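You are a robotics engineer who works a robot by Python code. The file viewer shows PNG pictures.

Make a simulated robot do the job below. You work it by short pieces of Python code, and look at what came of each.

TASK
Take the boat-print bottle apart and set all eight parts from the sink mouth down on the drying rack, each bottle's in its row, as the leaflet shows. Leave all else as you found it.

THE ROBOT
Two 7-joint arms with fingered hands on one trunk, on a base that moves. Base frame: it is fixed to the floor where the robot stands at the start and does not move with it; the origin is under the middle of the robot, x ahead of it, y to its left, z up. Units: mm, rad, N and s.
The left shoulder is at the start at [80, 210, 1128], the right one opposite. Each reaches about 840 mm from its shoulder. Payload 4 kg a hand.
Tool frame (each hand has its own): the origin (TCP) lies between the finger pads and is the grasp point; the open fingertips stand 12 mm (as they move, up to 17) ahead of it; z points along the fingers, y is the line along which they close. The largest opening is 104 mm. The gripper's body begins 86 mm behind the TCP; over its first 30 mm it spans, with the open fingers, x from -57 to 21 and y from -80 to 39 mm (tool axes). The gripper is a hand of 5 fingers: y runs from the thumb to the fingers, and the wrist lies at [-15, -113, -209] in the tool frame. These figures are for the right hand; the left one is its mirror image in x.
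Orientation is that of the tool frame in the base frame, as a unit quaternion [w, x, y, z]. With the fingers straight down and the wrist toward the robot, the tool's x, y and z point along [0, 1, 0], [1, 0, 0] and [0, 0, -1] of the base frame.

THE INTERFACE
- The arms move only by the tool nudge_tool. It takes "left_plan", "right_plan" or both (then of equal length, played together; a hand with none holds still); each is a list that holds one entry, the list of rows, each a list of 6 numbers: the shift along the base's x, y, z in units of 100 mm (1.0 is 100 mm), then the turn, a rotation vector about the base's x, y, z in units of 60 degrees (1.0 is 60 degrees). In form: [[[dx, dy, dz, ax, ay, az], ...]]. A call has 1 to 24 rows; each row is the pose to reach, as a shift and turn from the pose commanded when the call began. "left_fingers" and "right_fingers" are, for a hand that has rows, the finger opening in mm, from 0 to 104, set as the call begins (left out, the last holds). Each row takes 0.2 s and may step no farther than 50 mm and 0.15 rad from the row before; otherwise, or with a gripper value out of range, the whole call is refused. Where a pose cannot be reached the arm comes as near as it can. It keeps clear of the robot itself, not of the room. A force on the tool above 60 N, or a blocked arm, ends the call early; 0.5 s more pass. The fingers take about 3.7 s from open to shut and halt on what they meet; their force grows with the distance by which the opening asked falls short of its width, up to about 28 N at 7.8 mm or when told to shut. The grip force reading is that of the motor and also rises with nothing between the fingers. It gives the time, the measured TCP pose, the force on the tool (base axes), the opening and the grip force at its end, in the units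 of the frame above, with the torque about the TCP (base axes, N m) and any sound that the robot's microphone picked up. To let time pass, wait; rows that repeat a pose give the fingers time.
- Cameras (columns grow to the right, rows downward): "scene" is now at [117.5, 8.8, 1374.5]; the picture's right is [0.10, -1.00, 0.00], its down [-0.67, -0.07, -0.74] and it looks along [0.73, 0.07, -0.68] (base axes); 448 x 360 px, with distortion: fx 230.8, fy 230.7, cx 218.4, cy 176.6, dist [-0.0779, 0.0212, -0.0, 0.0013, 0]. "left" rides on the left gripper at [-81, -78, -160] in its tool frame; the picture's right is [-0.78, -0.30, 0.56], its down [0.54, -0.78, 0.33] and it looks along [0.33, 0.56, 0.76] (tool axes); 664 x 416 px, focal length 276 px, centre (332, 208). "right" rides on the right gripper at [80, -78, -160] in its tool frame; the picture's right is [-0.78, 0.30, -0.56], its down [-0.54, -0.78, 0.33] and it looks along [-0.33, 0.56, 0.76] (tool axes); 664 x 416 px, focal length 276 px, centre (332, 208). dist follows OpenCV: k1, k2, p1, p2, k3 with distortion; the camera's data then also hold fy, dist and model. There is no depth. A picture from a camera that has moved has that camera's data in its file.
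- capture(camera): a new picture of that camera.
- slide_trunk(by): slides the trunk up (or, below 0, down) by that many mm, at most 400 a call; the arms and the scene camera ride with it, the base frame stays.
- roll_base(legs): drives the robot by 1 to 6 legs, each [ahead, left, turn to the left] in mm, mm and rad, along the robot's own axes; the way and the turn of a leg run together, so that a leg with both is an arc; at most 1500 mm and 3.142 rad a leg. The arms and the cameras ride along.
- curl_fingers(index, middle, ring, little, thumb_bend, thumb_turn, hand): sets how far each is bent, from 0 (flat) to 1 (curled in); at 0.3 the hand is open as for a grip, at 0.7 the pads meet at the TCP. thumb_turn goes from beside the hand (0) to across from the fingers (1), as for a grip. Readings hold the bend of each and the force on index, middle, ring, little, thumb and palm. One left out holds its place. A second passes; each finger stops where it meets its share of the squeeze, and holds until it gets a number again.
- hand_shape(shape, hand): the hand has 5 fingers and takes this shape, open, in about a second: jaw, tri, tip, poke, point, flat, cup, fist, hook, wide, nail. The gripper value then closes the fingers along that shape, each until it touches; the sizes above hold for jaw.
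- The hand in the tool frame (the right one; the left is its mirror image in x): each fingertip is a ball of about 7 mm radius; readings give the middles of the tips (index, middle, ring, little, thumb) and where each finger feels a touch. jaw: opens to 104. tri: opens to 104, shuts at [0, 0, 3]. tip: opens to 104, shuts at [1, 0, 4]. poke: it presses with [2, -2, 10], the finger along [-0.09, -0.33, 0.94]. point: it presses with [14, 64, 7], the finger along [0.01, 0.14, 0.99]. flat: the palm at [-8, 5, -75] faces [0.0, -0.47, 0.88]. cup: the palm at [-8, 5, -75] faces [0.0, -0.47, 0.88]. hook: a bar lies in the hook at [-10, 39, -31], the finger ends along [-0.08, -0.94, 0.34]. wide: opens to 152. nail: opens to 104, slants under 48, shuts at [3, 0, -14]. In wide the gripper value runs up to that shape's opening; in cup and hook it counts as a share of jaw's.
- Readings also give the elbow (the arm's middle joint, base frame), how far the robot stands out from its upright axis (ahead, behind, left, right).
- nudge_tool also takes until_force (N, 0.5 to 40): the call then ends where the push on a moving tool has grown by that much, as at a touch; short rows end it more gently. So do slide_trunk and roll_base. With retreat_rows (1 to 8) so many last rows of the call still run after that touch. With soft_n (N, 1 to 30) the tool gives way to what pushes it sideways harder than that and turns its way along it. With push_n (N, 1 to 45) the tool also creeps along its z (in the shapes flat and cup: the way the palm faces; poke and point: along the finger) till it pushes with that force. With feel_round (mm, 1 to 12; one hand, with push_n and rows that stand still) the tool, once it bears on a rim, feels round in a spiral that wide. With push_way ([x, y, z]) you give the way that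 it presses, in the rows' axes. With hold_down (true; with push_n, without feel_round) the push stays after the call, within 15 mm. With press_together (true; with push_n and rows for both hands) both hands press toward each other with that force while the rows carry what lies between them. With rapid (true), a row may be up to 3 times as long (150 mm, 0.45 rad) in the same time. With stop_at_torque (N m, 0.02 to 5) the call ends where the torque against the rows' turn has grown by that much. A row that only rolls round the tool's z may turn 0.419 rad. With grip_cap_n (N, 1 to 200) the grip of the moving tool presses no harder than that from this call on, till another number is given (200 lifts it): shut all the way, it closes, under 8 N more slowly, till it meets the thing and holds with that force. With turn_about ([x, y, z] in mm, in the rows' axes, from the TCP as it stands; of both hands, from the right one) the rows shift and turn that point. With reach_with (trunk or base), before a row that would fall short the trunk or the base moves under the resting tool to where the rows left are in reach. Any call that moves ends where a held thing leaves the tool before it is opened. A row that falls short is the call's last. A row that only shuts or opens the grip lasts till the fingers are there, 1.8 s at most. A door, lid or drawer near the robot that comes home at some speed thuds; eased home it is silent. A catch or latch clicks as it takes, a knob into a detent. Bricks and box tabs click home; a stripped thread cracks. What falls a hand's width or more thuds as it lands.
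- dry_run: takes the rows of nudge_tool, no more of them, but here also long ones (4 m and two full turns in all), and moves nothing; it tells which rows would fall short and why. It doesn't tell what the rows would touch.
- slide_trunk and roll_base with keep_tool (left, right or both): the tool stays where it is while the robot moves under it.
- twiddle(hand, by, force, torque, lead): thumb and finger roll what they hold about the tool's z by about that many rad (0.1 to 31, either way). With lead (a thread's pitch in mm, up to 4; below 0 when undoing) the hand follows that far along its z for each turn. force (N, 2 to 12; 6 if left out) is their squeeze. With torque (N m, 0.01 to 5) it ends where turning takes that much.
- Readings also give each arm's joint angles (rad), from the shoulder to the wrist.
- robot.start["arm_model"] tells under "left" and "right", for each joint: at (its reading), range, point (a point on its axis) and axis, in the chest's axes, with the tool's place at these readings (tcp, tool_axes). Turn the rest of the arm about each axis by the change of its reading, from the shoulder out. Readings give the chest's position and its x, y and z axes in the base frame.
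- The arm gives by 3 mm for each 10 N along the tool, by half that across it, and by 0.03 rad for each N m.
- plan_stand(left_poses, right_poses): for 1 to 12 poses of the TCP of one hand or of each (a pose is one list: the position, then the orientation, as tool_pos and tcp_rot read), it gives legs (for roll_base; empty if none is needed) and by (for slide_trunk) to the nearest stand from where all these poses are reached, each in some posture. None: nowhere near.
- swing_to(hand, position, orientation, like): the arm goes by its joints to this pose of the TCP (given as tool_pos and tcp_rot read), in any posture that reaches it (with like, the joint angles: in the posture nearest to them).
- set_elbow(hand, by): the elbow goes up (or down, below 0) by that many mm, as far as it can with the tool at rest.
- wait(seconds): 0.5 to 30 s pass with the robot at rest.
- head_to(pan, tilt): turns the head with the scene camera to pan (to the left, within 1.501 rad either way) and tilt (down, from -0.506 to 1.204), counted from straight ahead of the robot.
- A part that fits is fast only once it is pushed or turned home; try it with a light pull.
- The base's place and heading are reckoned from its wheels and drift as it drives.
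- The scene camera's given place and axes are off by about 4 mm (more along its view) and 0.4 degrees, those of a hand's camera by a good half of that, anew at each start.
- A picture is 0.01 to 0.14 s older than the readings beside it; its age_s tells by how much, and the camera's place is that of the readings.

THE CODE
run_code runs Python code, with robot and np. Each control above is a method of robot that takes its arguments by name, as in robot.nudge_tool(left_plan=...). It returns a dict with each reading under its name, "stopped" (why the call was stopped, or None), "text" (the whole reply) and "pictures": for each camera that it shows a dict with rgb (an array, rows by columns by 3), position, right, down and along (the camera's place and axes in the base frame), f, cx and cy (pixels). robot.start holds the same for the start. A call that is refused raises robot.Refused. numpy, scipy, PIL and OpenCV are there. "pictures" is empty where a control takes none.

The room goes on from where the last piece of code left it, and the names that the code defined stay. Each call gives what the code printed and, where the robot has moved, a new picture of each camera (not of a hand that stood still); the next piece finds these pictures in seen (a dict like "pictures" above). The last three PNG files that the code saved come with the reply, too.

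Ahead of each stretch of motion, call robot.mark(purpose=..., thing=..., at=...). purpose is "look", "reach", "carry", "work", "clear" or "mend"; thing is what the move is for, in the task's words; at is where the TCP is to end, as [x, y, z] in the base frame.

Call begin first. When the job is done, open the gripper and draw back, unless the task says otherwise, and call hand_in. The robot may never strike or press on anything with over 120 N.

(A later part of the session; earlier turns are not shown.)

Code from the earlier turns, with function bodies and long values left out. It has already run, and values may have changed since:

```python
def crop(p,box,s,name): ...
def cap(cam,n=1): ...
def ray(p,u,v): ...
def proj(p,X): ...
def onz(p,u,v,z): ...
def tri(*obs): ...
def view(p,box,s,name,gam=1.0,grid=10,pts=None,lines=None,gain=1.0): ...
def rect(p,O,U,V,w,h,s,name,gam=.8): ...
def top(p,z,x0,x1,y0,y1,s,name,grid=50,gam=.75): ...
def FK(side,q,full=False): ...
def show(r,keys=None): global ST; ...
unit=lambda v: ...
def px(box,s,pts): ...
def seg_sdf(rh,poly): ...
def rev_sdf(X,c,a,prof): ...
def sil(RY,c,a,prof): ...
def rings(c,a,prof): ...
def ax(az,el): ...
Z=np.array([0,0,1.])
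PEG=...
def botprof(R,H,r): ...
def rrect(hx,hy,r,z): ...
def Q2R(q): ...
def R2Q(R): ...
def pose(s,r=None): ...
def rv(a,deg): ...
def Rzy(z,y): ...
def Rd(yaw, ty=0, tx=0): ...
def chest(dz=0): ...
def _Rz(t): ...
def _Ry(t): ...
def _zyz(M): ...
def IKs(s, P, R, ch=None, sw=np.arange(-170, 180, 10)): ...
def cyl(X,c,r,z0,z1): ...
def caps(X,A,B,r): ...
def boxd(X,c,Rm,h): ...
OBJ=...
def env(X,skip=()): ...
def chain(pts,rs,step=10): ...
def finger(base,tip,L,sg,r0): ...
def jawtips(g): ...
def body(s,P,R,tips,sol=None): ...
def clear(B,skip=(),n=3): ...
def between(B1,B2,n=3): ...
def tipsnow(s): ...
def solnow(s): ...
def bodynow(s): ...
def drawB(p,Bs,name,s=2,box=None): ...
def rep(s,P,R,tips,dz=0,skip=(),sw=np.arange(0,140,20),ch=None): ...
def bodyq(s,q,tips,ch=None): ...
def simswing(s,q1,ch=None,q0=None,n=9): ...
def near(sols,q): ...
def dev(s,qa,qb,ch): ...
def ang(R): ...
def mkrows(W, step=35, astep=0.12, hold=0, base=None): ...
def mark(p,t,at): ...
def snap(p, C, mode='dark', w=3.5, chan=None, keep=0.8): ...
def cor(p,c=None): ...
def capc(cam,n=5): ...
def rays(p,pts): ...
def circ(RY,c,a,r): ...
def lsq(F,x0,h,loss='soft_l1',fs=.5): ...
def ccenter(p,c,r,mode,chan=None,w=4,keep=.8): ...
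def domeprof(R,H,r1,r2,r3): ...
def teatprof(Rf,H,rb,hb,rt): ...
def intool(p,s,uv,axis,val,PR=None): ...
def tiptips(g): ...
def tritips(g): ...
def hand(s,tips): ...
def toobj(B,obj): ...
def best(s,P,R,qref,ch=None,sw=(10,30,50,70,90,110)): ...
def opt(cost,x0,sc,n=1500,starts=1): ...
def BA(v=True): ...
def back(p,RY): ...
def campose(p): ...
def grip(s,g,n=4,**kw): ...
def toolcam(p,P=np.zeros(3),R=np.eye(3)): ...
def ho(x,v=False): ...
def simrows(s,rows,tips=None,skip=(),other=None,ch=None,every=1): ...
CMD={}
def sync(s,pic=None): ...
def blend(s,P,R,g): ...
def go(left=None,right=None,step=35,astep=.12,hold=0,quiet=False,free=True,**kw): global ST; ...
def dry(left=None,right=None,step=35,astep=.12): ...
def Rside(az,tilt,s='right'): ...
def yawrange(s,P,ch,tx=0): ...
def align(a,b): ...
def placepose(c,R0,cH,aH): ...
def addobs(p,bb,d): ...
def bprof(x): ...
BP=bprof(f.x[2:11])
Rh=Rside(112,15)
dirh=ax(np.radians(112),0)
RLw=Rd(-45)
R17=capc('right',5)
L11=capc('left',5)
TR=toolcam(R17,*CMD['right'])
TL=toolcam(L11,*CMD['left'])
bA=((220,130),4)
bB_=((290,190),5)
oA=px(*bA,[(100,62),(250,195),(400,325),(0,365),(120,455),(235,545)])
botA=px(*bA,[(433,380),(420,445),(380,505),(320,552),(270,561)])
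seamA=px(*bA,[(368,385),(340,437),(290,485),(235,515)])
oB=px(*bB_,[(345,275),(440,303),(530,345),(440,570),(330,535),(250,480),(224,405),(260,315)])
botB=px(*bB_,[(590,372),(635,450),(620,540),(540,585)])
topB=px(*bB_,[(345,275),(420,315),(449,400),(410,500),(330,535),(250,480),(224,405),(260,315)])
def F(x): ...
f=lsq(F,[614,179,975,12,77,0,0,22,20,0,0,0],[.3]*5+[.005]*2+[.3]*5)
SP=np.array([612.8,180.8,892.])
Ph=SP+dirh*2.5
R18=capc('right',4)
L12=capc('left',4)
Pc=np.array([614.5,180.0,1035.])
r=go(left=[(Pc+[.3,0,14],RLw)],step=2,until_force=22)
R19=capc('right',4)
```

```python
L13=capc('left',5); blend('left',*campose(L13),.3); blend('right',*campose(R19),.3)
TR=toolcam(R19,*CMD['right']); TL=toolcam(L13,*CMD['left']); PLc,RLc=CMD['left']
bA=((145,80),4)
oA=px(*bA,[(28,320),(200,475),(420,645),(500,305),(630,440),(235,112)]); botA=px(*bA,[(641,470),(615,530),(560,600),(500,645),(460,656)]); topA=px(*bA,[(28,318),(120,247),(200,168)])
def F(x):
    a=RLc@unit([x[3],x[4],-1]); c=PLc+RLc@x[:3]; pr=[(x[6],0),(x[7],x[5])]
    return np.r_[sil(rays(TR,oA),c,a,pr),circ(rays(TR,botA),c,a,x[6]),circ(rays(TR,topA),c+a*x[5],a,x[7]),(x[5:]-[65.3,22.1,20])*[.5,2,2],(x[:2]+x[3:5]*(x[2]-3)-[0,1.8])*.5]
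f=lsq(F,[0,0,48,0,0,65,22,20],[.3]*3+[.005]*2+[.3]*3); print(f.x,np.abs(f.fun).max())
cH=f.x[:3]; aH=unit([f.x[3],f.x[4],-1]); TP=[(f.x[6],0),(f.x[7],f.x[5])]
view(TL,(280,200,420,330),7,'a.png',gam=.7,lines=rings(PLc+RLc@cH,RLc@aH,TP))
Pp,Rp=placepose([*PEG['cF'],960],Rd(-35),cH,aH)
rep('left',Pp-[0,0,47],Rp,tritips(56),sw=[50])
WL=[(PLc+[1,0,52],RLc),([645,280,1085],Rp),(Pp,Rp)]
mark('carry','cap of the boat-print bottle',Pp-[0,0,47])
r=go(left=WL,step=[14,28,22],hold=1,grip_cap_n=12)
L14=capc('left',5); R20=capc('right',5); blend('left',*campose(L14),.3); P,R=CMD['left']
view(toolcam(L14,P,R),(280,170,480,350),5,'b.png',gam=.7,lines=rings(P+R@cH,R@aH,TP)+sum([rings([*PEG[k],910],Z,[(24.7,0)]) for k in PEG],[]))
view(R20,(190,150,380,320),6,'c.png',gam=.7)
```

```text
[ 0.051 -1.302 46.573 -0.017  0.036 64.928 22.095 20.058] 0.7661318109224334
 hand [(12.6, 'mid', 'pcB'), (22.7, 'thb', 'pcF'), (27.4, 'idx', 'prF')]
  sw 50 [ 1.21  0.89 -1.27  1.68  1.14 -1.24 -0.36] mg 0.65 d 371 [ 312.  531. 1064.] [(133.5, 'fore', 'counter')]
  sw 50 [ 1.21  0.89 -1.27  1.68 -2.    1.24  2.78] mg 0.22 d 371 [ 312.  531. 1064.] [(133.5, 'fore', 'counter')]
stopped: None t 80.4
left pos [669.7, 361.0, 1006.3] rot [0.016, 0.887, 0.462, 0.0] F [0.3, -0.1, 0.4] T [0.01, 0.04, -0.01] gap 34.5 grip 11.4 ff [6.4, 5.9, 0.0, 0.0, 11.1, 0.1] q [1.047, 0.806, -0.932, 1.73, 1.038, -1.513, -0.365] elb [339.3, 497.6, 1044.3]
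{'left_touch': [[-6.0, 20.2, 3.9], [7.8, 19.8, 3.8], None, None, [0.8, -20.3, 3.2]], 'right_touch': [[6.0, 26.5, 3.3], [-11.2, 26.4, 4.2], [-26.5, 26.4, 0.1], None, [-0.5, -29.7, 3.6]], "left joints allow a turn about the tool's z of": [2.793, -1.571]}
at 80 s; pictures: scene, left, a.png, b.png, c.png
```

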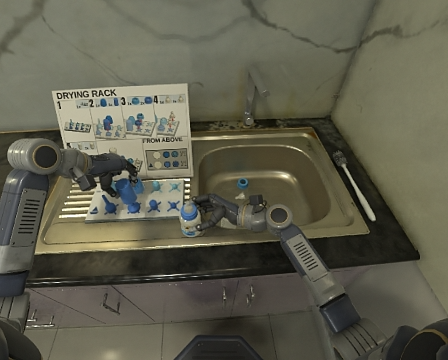

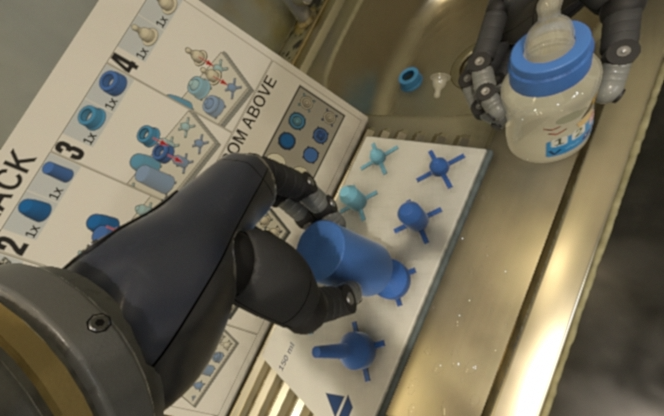

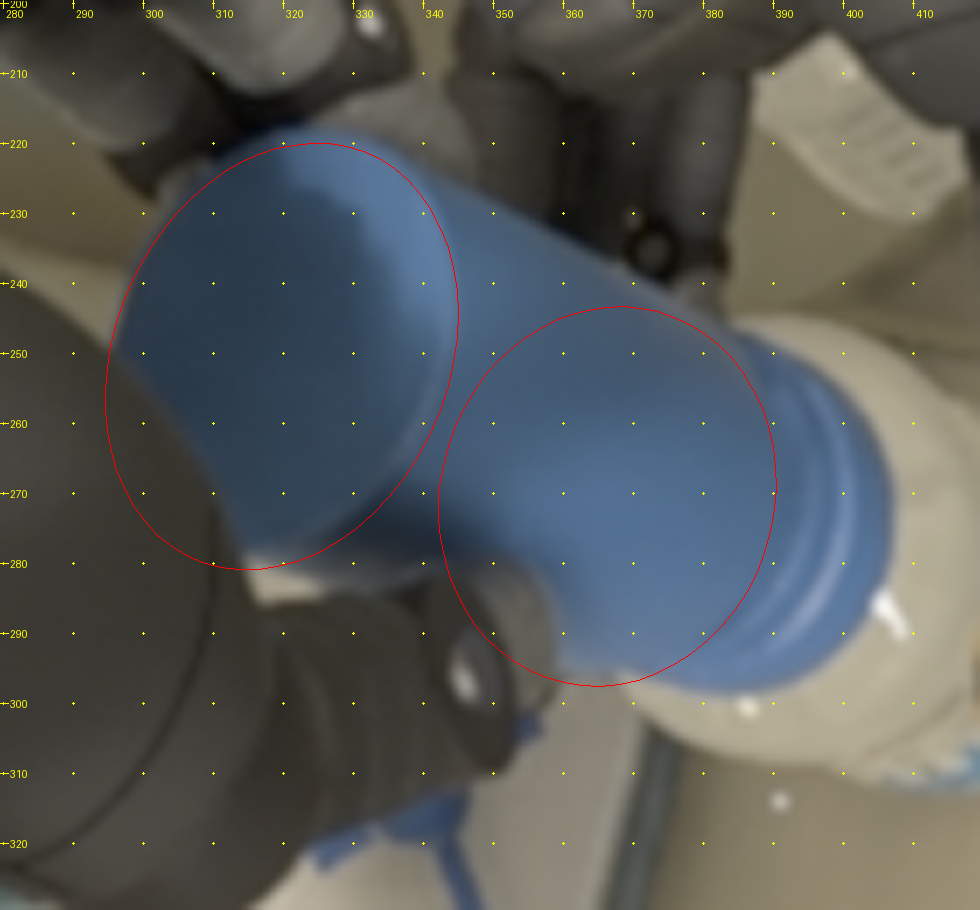

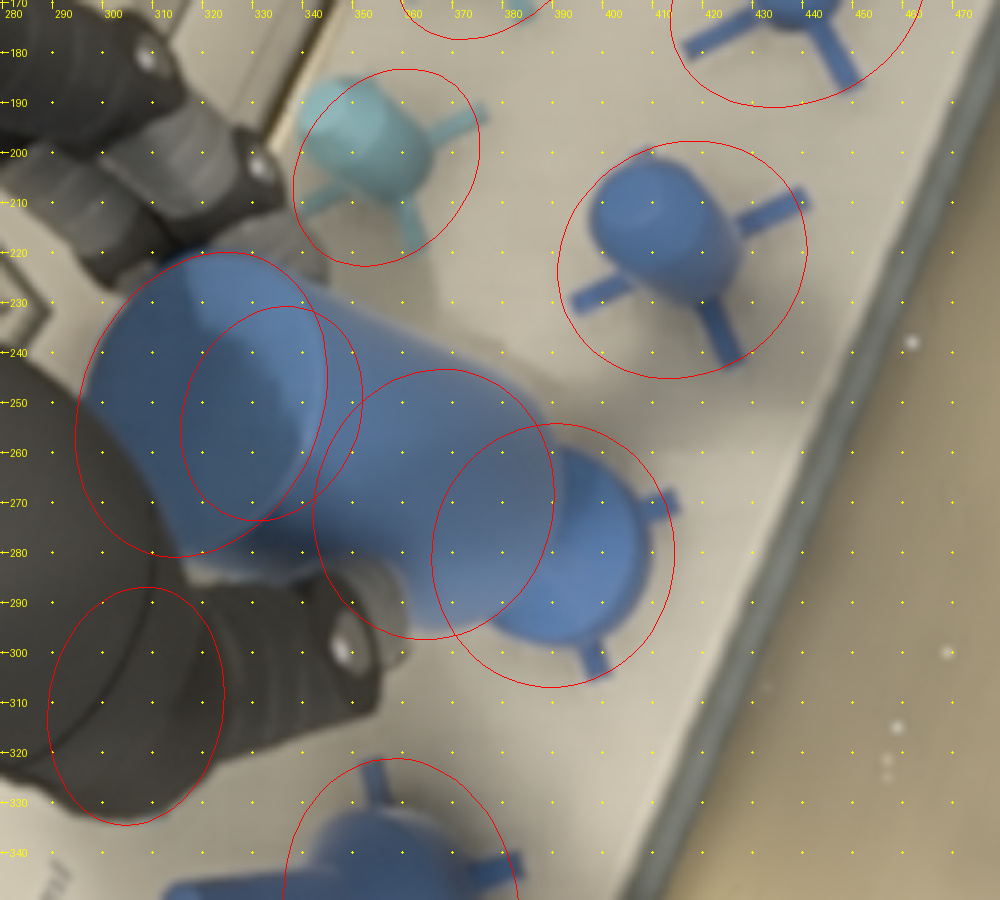

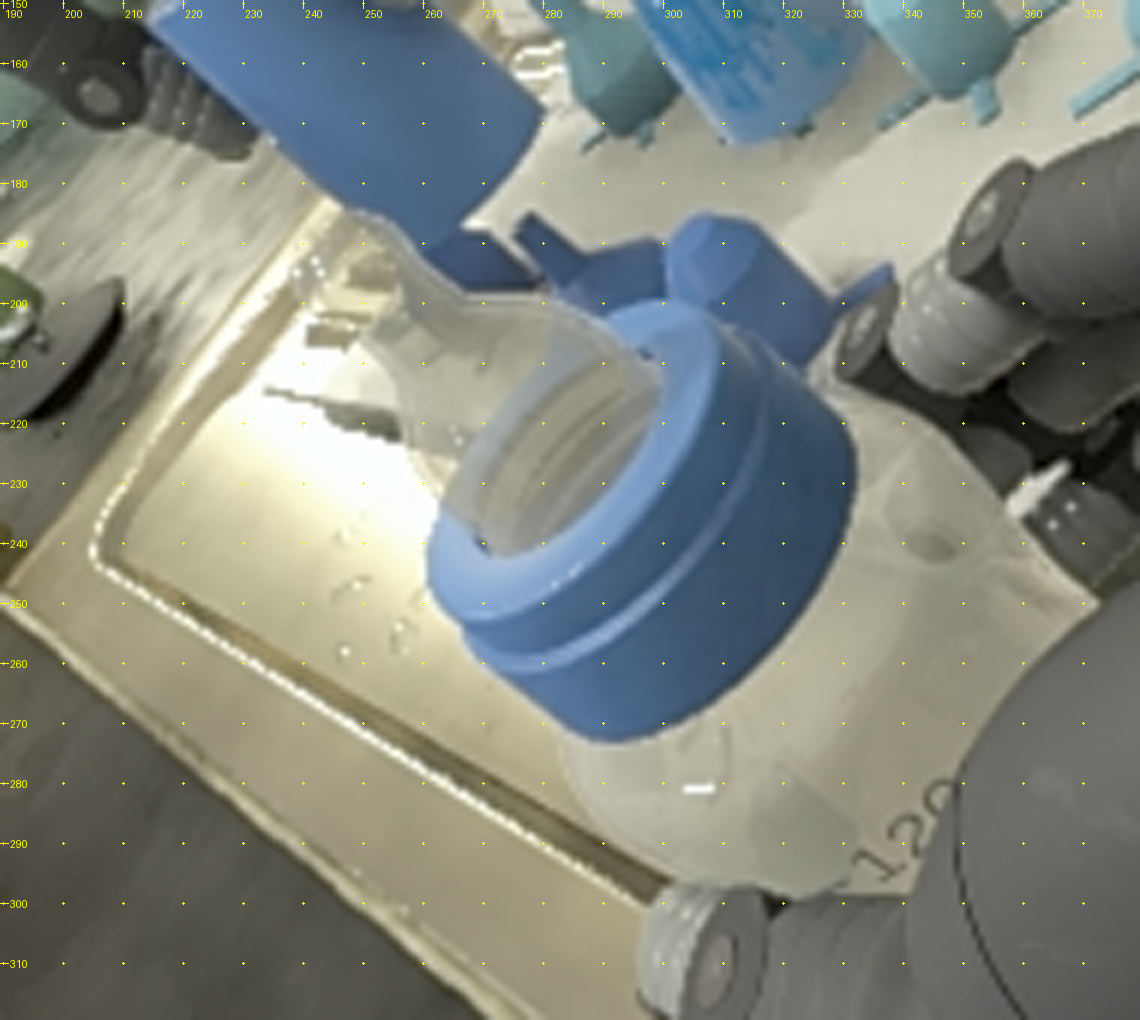

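```python
Pp,Rp=placepose([*PEG['cF'],908],Rd(-35),cH,aH)
r=go(left=[(Pp+[0,0,22],Rp)],step=12,quiet=True)
r=go(left=[(Pp,Rp)],step=4,until_force=2.5)
L15=capc('left',4); sync('left',L15); P,R=CMD['left']; print(P+R@cH)
view(L15,(280,190,460,350),5,'a.png',gam=.7)
if (P+R@cH)[2]<916.5:
    mark('clear','cap of the boat-print bottle',P+[0,0,50])
    r=grip('left',58,n=1); L16=capc('left',4); view(L16,(280,190,460,350),5,'b.png',gam=.7)
R21=capc('right',5); view(R21,(190,120,380,320),5,'c.png',gam=.7)
```

```text
left resync, off by [-0.  -0.5  3. ]
stopped: stopped in row 6 (left hand): the force on the tool changed by as much as was asked; the commanded pose now lies on the row's line, as far along as the tool got t 83.3
left pos [670.3, 360.3, 957.6] rot [0.021, 0.887, 0.462, 0.0] F [0.0, -0.5, 0.2] T [-0.04, -0.01, 0.0] gap 35.5 grip 11.8 ff [5.7, 6.4, 0.1, 0.0, 11.2, 0.1] q [1.1, 0.695, -1.005, 1.689, 0.977, -1.415, -0.461] elb [319.2, 482.8, 1019.6]
{'left_touch': [[-6.2, 19.1, 2.7], [6.7, 21.4, 4.5], None, None, [0.5, -19.2, 3.3]], 'right_touch': [[6.0, 26.4, 3.2], [-10.3, 26.6, 4.5], [-26.7, 25.8, 0.5], None, [0.4, -29.1, 2.7]], "left joints allow a turn about the tool's z of": [2.793, -1.745], 'stopped in row 6 (left hand)': "the force on the tool changed by as much as was asked; the commanded pose now lies on the row's line, as far along as the tool got"}
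[669.908 360.011 910.778]
stopped: None t 84.8
left pos [670.3, 360.2, 957.4] rot [0.021, 0.887, 0.461, 0.001] F [-0.8, -0.2, -1.0] T [-0.03, 0.04, 0.03] gap 57.1 grip 0.0 ff [0.0, 0.0, 0.0, 0.1, 0.0, 0.0] q [1.1, 0.693, -1.005, 1.689, 0.977, -1.414, -0.463] elb [319.2, 482.8, 1019.6]
{'left_mean force': [0.3, -0.11, 0.28], 'right_mean force': [-0.14, -0.01, 0.31], 'right_touch': [[6.1, 24.8, 3.6], [-11.9, 26.0, 4.0], [-27.1, 25.7, 0.2], None, [1.8, -29.2, 2.9]], "left joints allow a turn about the tool's z of": [2.793, -1.745]}
[[-8.2, 36.5, 2.8], [8.3, 36.8, 4.5], [25.2, -7.3, -56.4], [36.1, -8.0, -61.8], [0.5, -37.2, 3.3]]
at 85 s; pictures: scene, left, a.png, b.png, c.png
```

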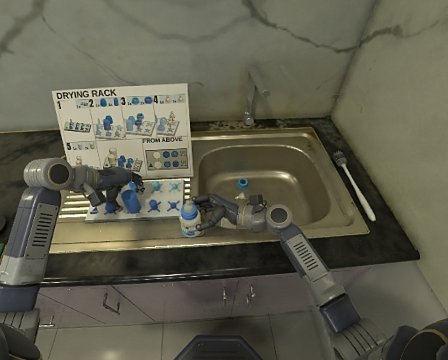

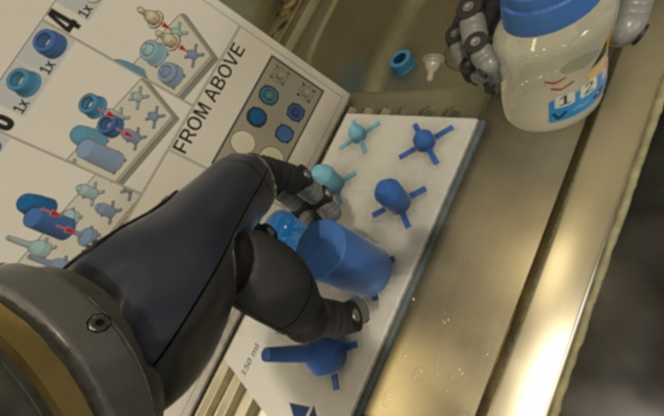

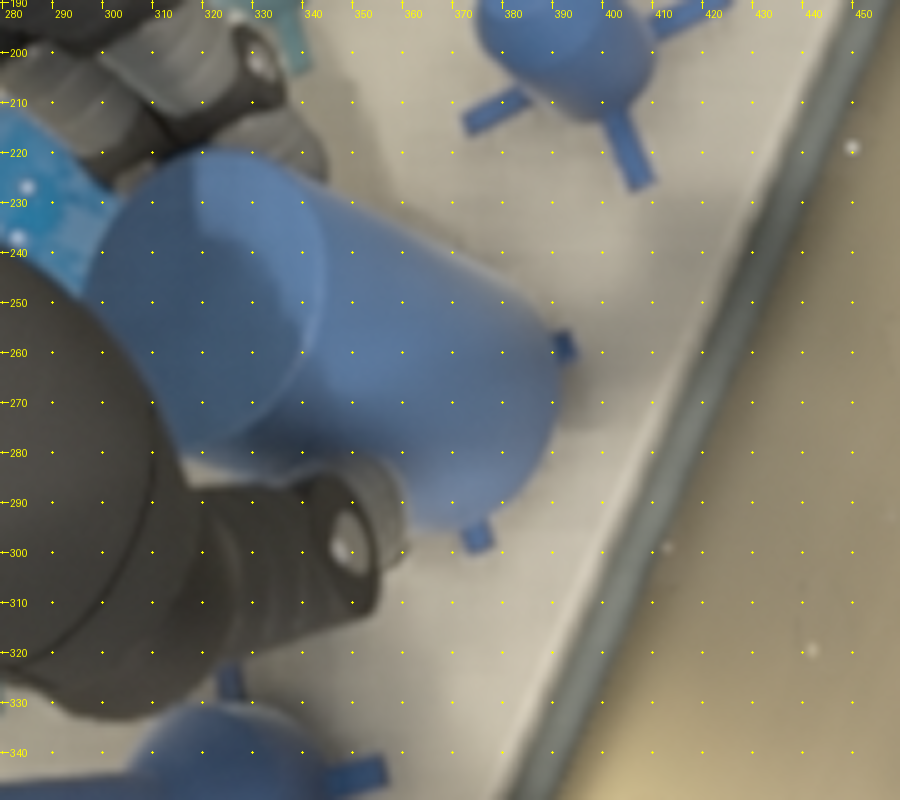

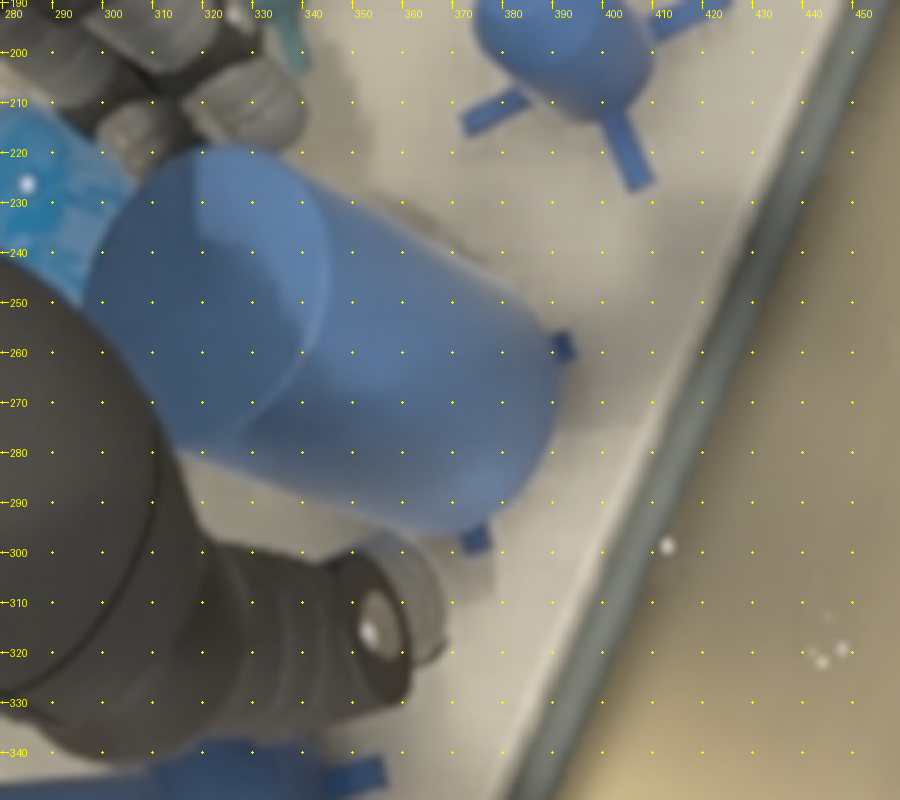

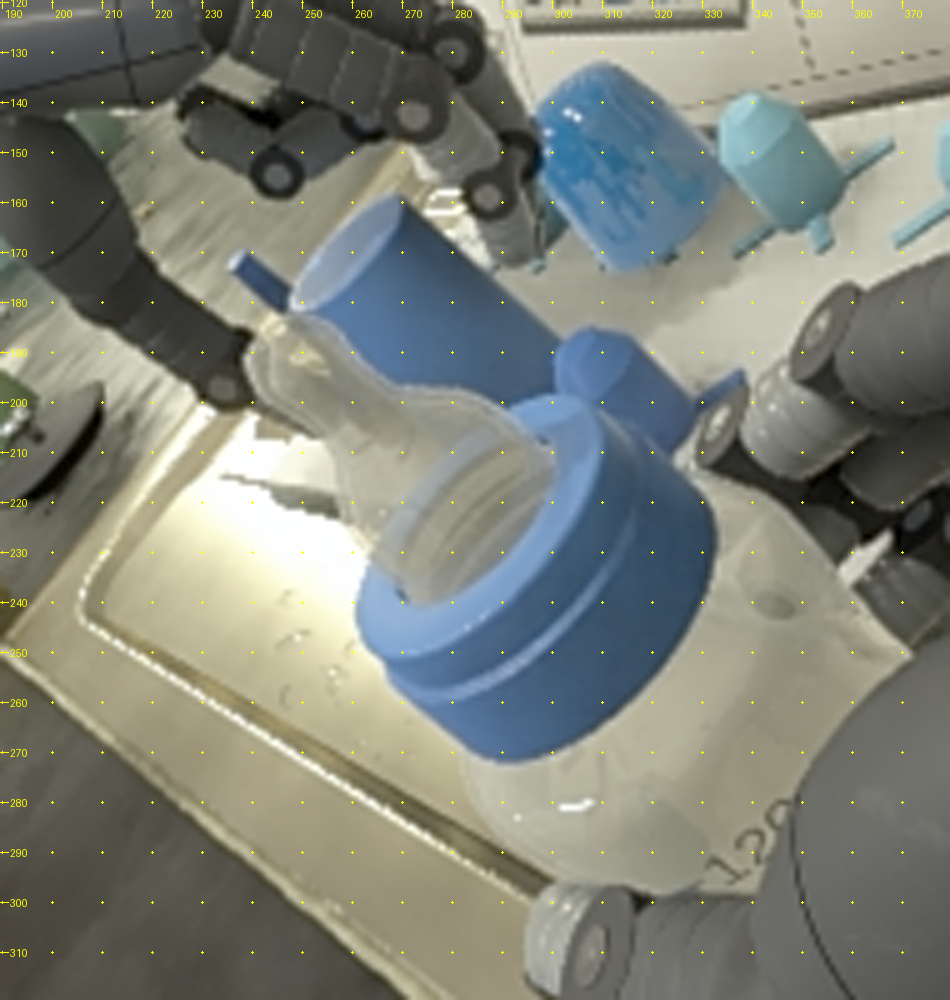

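```python
OBJ['pcF']=(PEG['cF'],22.5,909,977)
TR=toolcam(R21,*CMD['right']); bA=((190,120),5)
botA=px(*bA,[(717,540),(700,610),(650,685),(580,742),(510,763),(480,753)]); stepA=px(*bA,[(637,510),(605,590),(540,660),(450,702)]); topA=px(*bA,[(565,396),(603,440),(590,510),(540,590),(470,645),(400,658),(357,610),(372,555),(520,403)]); oA=px(*bA,[(440,728),(690,470)])
tA=px(*bA,[(243,355),(270,313),(320,318),(365,365),(460,385),(270,405),(330,465),(345,525)])
def F(x):
    a=unit([x[3],x[4],1]); c=x[:3]
    return np.r_[circ(rays(TR,botA),c,a,22.4),circ(rays(TR,stepA),c+a*13.2,a,22.2),circ(rays(TR,topA),c+a*x[5],a,x[6]),sil(rays(TR,oA),c,a,[(22.4,0),(22.2,13.2)]),sil(rays(TR,tA),c+a*x[7],a,teatprof(13,38.5,12.6,22,5.7))]
f=lsq(F,[613,181,973.5,0,0,19.5,20,15],[.3]*3+[.005]*2+[.3]*3); print(f.x,np.abs(f.fun).max())
RC=f.x[:3]; RA=unit([f.x[3],f.x[4],1]); RP=[(22.4,0),(22.2,13.2),(f.x[6],13.3),(f.x[6],f.x[5])]; TEH=f.x[7]
view(TR,(220,170,350,290),7,'a.png',gam=.7,lines=rings(RC,RA,RP)+rings(RC+RA*TEH,RA,teatprof(13,38.5,12.6,22,5.7)[3:]))
full=(RC,RA,RP+[(12.6,f.x[5]+.1),(12,28),(6,38),(5.7,50),(.1,TEH+38.5)])
for yw in range(-135,46,30):
    B=body('left',RC+RA*11.5,Rd(yw),tritips(56)); print(yw,between(bodynow('right'),B,2),toobj(B,full),min(toobj(B,(SP,Z,BP[:8])).values()))
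```

```text
[611.562 178.096 976.797   0.006  -0.07   18.133  19.134  15.82 ] 1.005004478050535
-135 [(10.5, 'thb', 'mid'), (12.6, 'thb', 'idx')] {'idx': 6.5, 'mid': 6.6, 'rng': 9.2, 'lit': 21.2, 'thb': 5.0, 'palm': 30.0} 7.5
-105 [(10.7, 'thb', 'idx'), (11.0, 'thb', 'mid')] {'idx': 6.6, 'mid': 6.6, 'rng': 10.3, 'lit': 22.5, 'thb': 4.9, 'palm': 29.4} 7.2
-75 [(11.5, 'thb', 'idx'), (14.4, 'idx', 'mid')] {'idx': 6.6, 'mid': 6.6, 'rng': 11.6, 'lit': 23.8, 'thb': 4.9, 'palm': 29.1} 7.6
-45 [(8.1, 'idx', 'mid'), (13.0, 'idx', 'idx')] {'idx': 6.6, 'mid': 6.6, 'rng': 12.6, 'lit': 25.0, 'thb': 5.0, 'palm': 29.2} 8.7
-15 [(8.3, 'idx', 'idx'), (9.5, 'idx', 'mid')] {'idx': 6.6, 'mid': 6.5, 'rng': 13.3, 'lit': 25.7, 'thb': 5.1, 'palm': 29.6} 10.0
15 [(9.2, 'idx', 'idx'), (11.3, 'idx', 'mid')] {'idx': 6.5, 'mid': 6.3, 'rng': 13.4, 'lit': 25.6, 'thb': 5.3, 'palm': 30.2} 8.7
45 [(9.8, 'thb', 'thb'), (11.8, 'idx', 'idx')] {'idx': 6.3, 'mid': 6.2, 'rng': 12.9, 'lit': 24.8, 'thb': 5.4, 'palm': 30.9} 8.1
at 85 s; pictures: a.png
```

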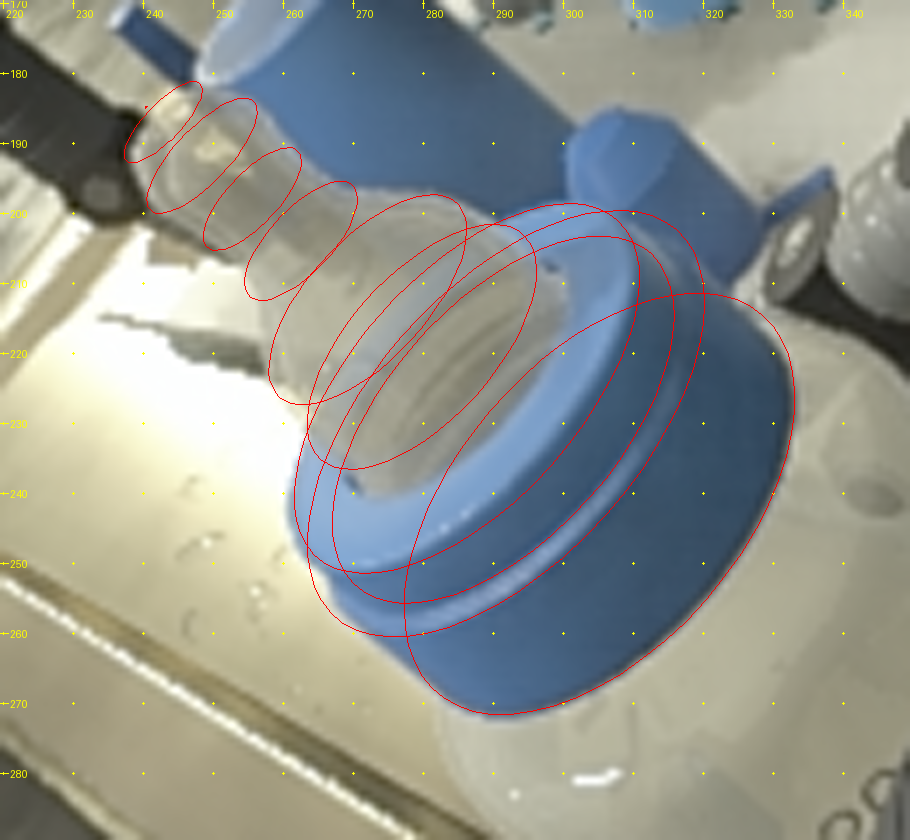

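```python
P,R=CMD['left']; Y0=-115
WL=[(P+[0,0,42],R),([640,270,1062],Rd(-75)),([613,180,1048],Rd(Y0)),([613,180,1018],Rd(Y0))]
rows=dry(left=WL,step=[16,25,25,15]); simrows('left',rows['left'],other=bodynow('right'),every=4); cl=[min(toobj(body('left',*a,tritips(57)),full).values()) for a in rows['left']]; print(cl)
assert min(cl)>8
mark('reach','ring of the boat-print bottle',[613,180,986])
r=go(left=WL,step=[16,25,25,15],hold=1)
L17=capc('left',5); R22=capc('right',5); blend('left',*campose(L17),.3)
TL=toolcam(L17,*CMD['left']); view(TL,(300,220,420,330),8,'a.png',gam=.7,lines=rings(RC,RA,RP)); view(R22,(170,120,380,320),5,'b.png',gam=.7)
```

```text
17 rows: ['every row is in reach']
0 [670. 361. 971.] sw 35 [ 1.09  0.73 -0.99  1.69  1.   -1.43 -0.44] dq 0.04 mg 0.57 [(6.7, 'thb', 'pcF'), (15.1, 'mid', 'pcB')] [(131.1, 'idx', 'idx')]
4 [ 660.  331. 1020.] sw 35 [ 0.96  0.84 -0.88  1.7   1.14 -1.6  -0.51] dq 0.06 mg 0.41 [(32.3, 'thb', 'pcF'), (69.8, 'mid', 'prF')] [(108.9, 'idx', 'idx')]
8 [ 640.  270. 1062.] sw 35 [ 0.72  0.96 -0.77  1.63  1.34 -1.79 -0.71] dq 0.06 mg 0.22 [(84.4, 'thb', 'pcF'), (112.1, 'fore', 'counter')] [(92.8, 'mid', 'idx')]
12 [ 622.  210. 1053.] sw 35 [ 0.51  0.99 -0.76  1.51  1.43 -1.9  -0.99] dq 0.07 mg 0.11 [(113.4, 'thb', 'pcF'), (114.9, 'thb', 'prF')] [(68.5, 'mid', 'idx')]
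16 [ 613.  180. 1018.] sw 35 [ 0.4   0.94 -0.79  1.43  1.4  -1.92 -1.19] dq 0.03 mg 0.09 [(98.3, 'thb', 'rack'), (104.5, 'thb', 'prF')] [(31.0, 'mid', 'thb')]
[144.2, 145.6, 147.1, 128.6, 111.4, 96.0, 83.5, 73.3, 60.5, 44.5, 30.2, 18.8, 11.8, 15.0, 23.9, 18.2, 15.8]
stopped: None t 88.7
left pos [614.1, 180.6, 1017.9] rot [0.002, 0.977, -0.215, 0.0] F [0.5, 0.5, -0.2] T [0.01, 0.0, -0.01] gap 57.2 grip 0.0 ff [0.1, 0.0, 0.0, 0.0, 0.1, 0.1] q [0.539, 1.089, -1.072, 1.44, 1.625, -1.73, -1.171] elb [463.6, 459.2, 1110.8]
{'right_touch': [[5.9, 25.3, 3.3], [-11.2, 25.7, 3.9], [-27.6, 26.9, 0.5], [-42.0, 20.0, -10.3], [-0.5, -29.3, 3.3]], "left joints allow a turn about the tool's z of": [2.094, -2.269]}
at 89 s; pictures: scene, left, a.png, b.png
```

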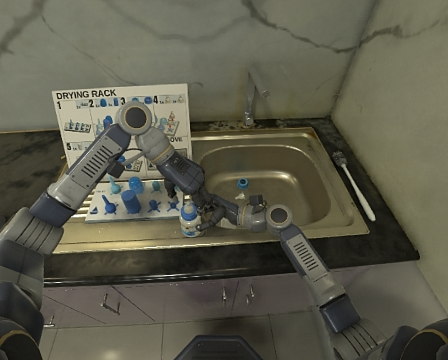

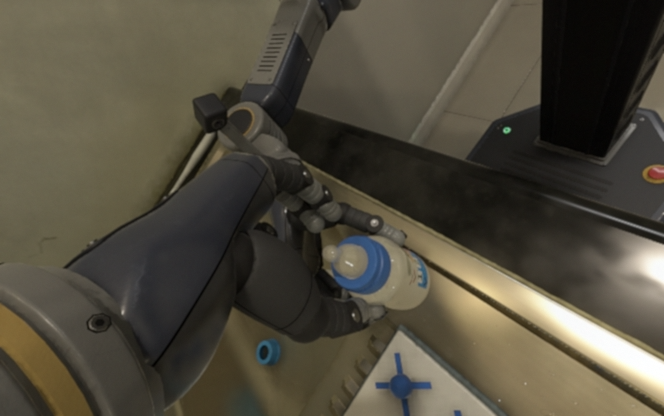

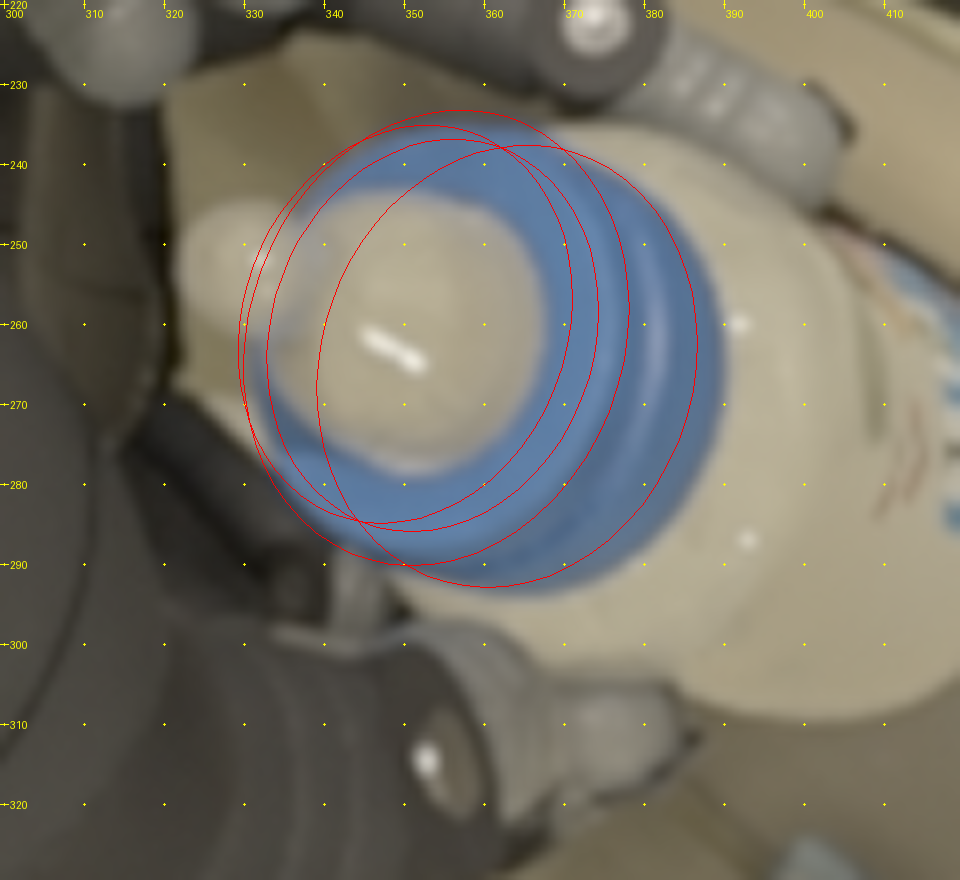

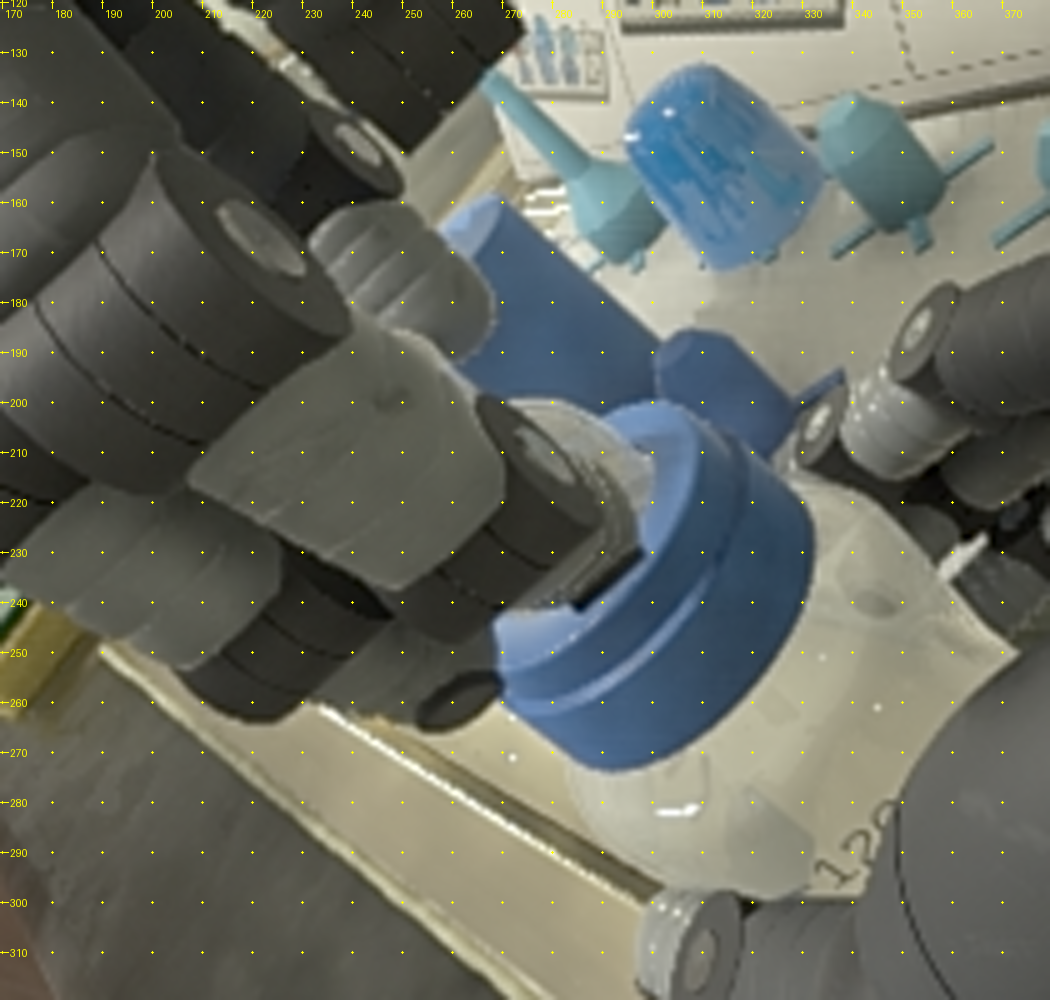

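```python
TR=toolcam(R22,*CMD['right']); bA=((170,120),5); bB_=((300,220),8)
botA=px(*bA,[(815,550),(795,620),(745,695),(680,750),(610,772),(580,762)]); stepA=px(*bA,[(738,520),(705,600),(640,670),(550,714)]); topA=px(*bA,[(665,401),(700,450),(688,520),(640,595),(570,655)])
botB=px(*bB_,[(650,195),(705,265),(727,360),(705,470),(640,555),(530,600)]); stepB=px(*bB_,[(660,280),(664,380),(630,470)]); topB=px(*bB_,[(440,122),(620,320),(590,440),(510,535),(420,560),(320,180)])
def F(x):
    a=unit([x[3],x[4],1]); c=x[:3]; c2=c+x[9:12]; R_=x[8]
    return np.r_[circ(rays(TR,botA),c2,a,R_),circ(rays(TR,stepA),c2+a*x[7],a,R_-.2),circ(rays(TR,topA),c2+a*x[5],a,x[6]),circ(rays(TL,botB),c,a,R_),circ(rays(TL,stepB),c+a*x[7],a,R_-.2),circ(rays(TL,topB),c+a*x[5],a,x[6]),x[9:]*.4,(proj(TL,c+a*49)[0]-px(*bB_,[(245,272)])[0])*.5]
f=lsq(F,[613,181,973.5,0,0,19.5,20,13,22.4,0,0,0],[.3]*3+[.005]*2+[.3]*7); print(f.x,np.abs(f.fun).max())
RC=f.x[:3]; RA=unit([f.x[3],f.x[4],1]); RP=[(f.x[8],0),(f.x[8]-.2,f.x[7]),(f.x[6],f.x[7]+.1),(f.x[6],f.x[5])]
view(TL,(300,220,440,330),7,'a.png',gam=.7,lines=rings(RC,RA,RP)+rings(RC-RA*80,RA,BP[1:6]))
```

```text
[611.216 180.183 974.234   0.002  -0.025  19.599  20.726  13.068  22.115  -0.656   0.263  -0.835] 0.6471204573945606
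at 89 s; pictures: a.png
```

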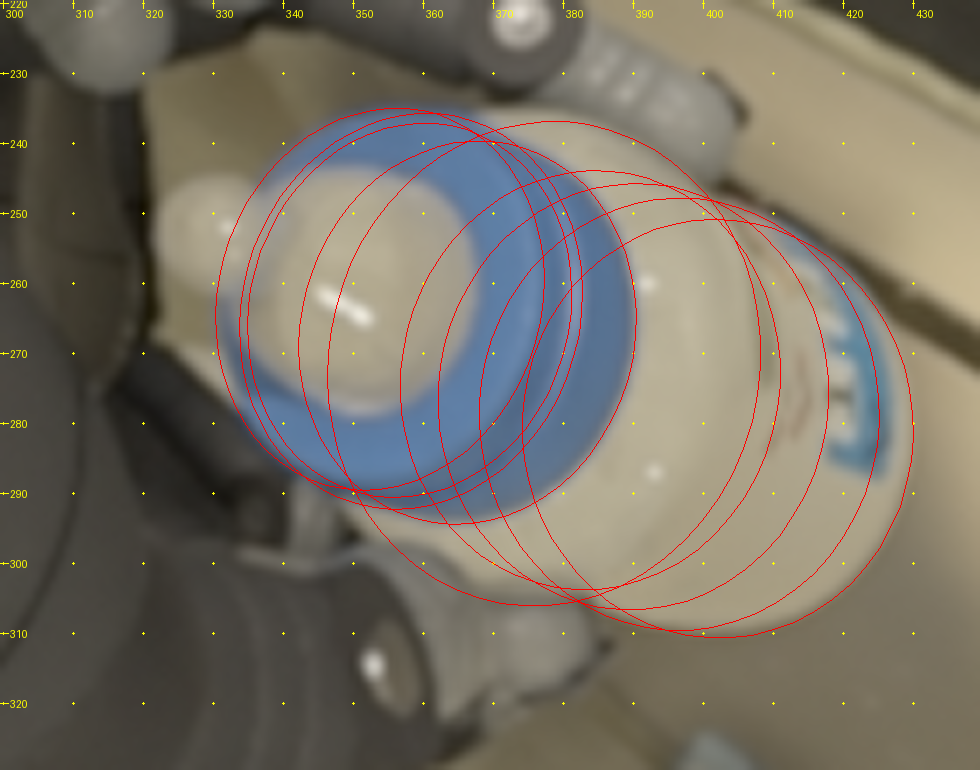

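```python
Pr=np.array([611.5,180.2,986.])
r=go(left=[(Pr,Rd(Y0))],step=11,quiet=True)
r=grip('left',0,n=2,grip_cap_n=200)
R23=capc('right',3); L18=capc('left',3)
mark('work','ring of the boat-print bottle',Pr)
r=go(left=[(Pr+[0,0,.4],Rd(Y0+45))],astep=.1,stop_at_torque=1.3); show(r,['right'])
R24=capc('right',3); L19=capc('left',3)
view(R23,(190,140,390,330),4,'a.png',gam=.7);view(R24,(190,140,390,330),4,'b.png',gam=.7);view(L19,(270,180,450,340),5,'c.png',gam=.7)
```

```text
stopped: None t 92.5
left pos [613.0, 181.2, 985.4] rot [0.002, 0.977, -0.213, -0.001] F [-1.2, -0.5, 1.4] T [-0.01, 0.05, 0.07] gap 32.2 grip 28.4 ff [12.1, 13.6, 0.1, 0.0, 25.0, 0.0] q [0.559, 1.019, -1.108, 1.435, 1.566, -1.696, -1.223] elb [453.9, 456.6, 1092.9]
{'left_mean force': [-0.08, -0.07, 0.14], 'left_touch': [[-7.4, 20.1, 4.2], [8.2, 21.2, 3.8], None, None, [0.3, -21.1, 3.1]], 'right_mean force': [0.3, 0.28, 1.13], 'right_touch': [[5.8, 26.4, 3.0], [-11.4, 26.4, 3.8], [-25.9, 26.0, 0.1], None, [0.2, -29.1, 2.6]], "left joints allow a turn about the tool's z of": [2.094, -2.443]}
[[-8.9, 24.1, 3.6], [8.9, 24.7, 4.2], [25.2, -4.9, -65.4], [36.7, -5.3, -70.0], [-0.7, -25.0, 2.8]]
stopped: None t 94.6
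left pos [613.0, 176.7, 987.9] rot [0.008, 0.986, 0.168, 0.002] F [4.3, -10.4, 2.3] T [-0.32, -0.08, -0.44] gap 31.5 grip 28.0 ff [16.9, 16.6, 0.1, 0.0, 19.2, 0.0] q [0.764, 0.845, -1.161, 1.803, 1.187, -1.442, -0.471] elb [393.7, 473.8, 1054.1]
{'left_touch': [[-6.8, 22.3, 4.7], [9.1, 22.8, 4.5], None, None, [-1.2, -18.1, 3.3]], 'right_touch': [[5.4, 23.4, -5.6], [-10.8, 20.6, -0.1], [-26.7, 24.6, -2.5], [-41.8, 25.5, -12.4], [-1.2, -23.7, -6.8]], "left joints allow a turn about the tool's z of": [2.793, -1.571]}
stopped: None t 94.6
right pos [605.2, 189.8, 948.2] rot [-0.508, 0.435, 0.664, 0.335] F [-3.2, 10.7, -1.2] T [-0.01, -0.12, 0.51] gap 38.0 grip 27.8 ff [14.7, 7.3, 3.5, 4.9, 21.9, 0.0] q [0.611, 0.318, -1.052, 1.414, 1.58, -0.913, 0.003] elb [310.6, -173.9, 964.9]
{'left_touch': [[-6.8, 22.3, 4.7], [9.1, 22.8, 4.5], None, None, [-1.2, -18.1, 3.3]], 'right_touch': [[5.4, 23.4, -5.6], [-10.8, 20.6, -0.1], [-26.7, 24.6, -2.5], [-41.8, 25.5, -12.4], [-1.2, -23.7, -6.8]], "left joints allow a turn about the tool's z of": [2.793, -1.571]}
at 95 s; pictures: scene, right, left, a.png, b.png, c.png
```

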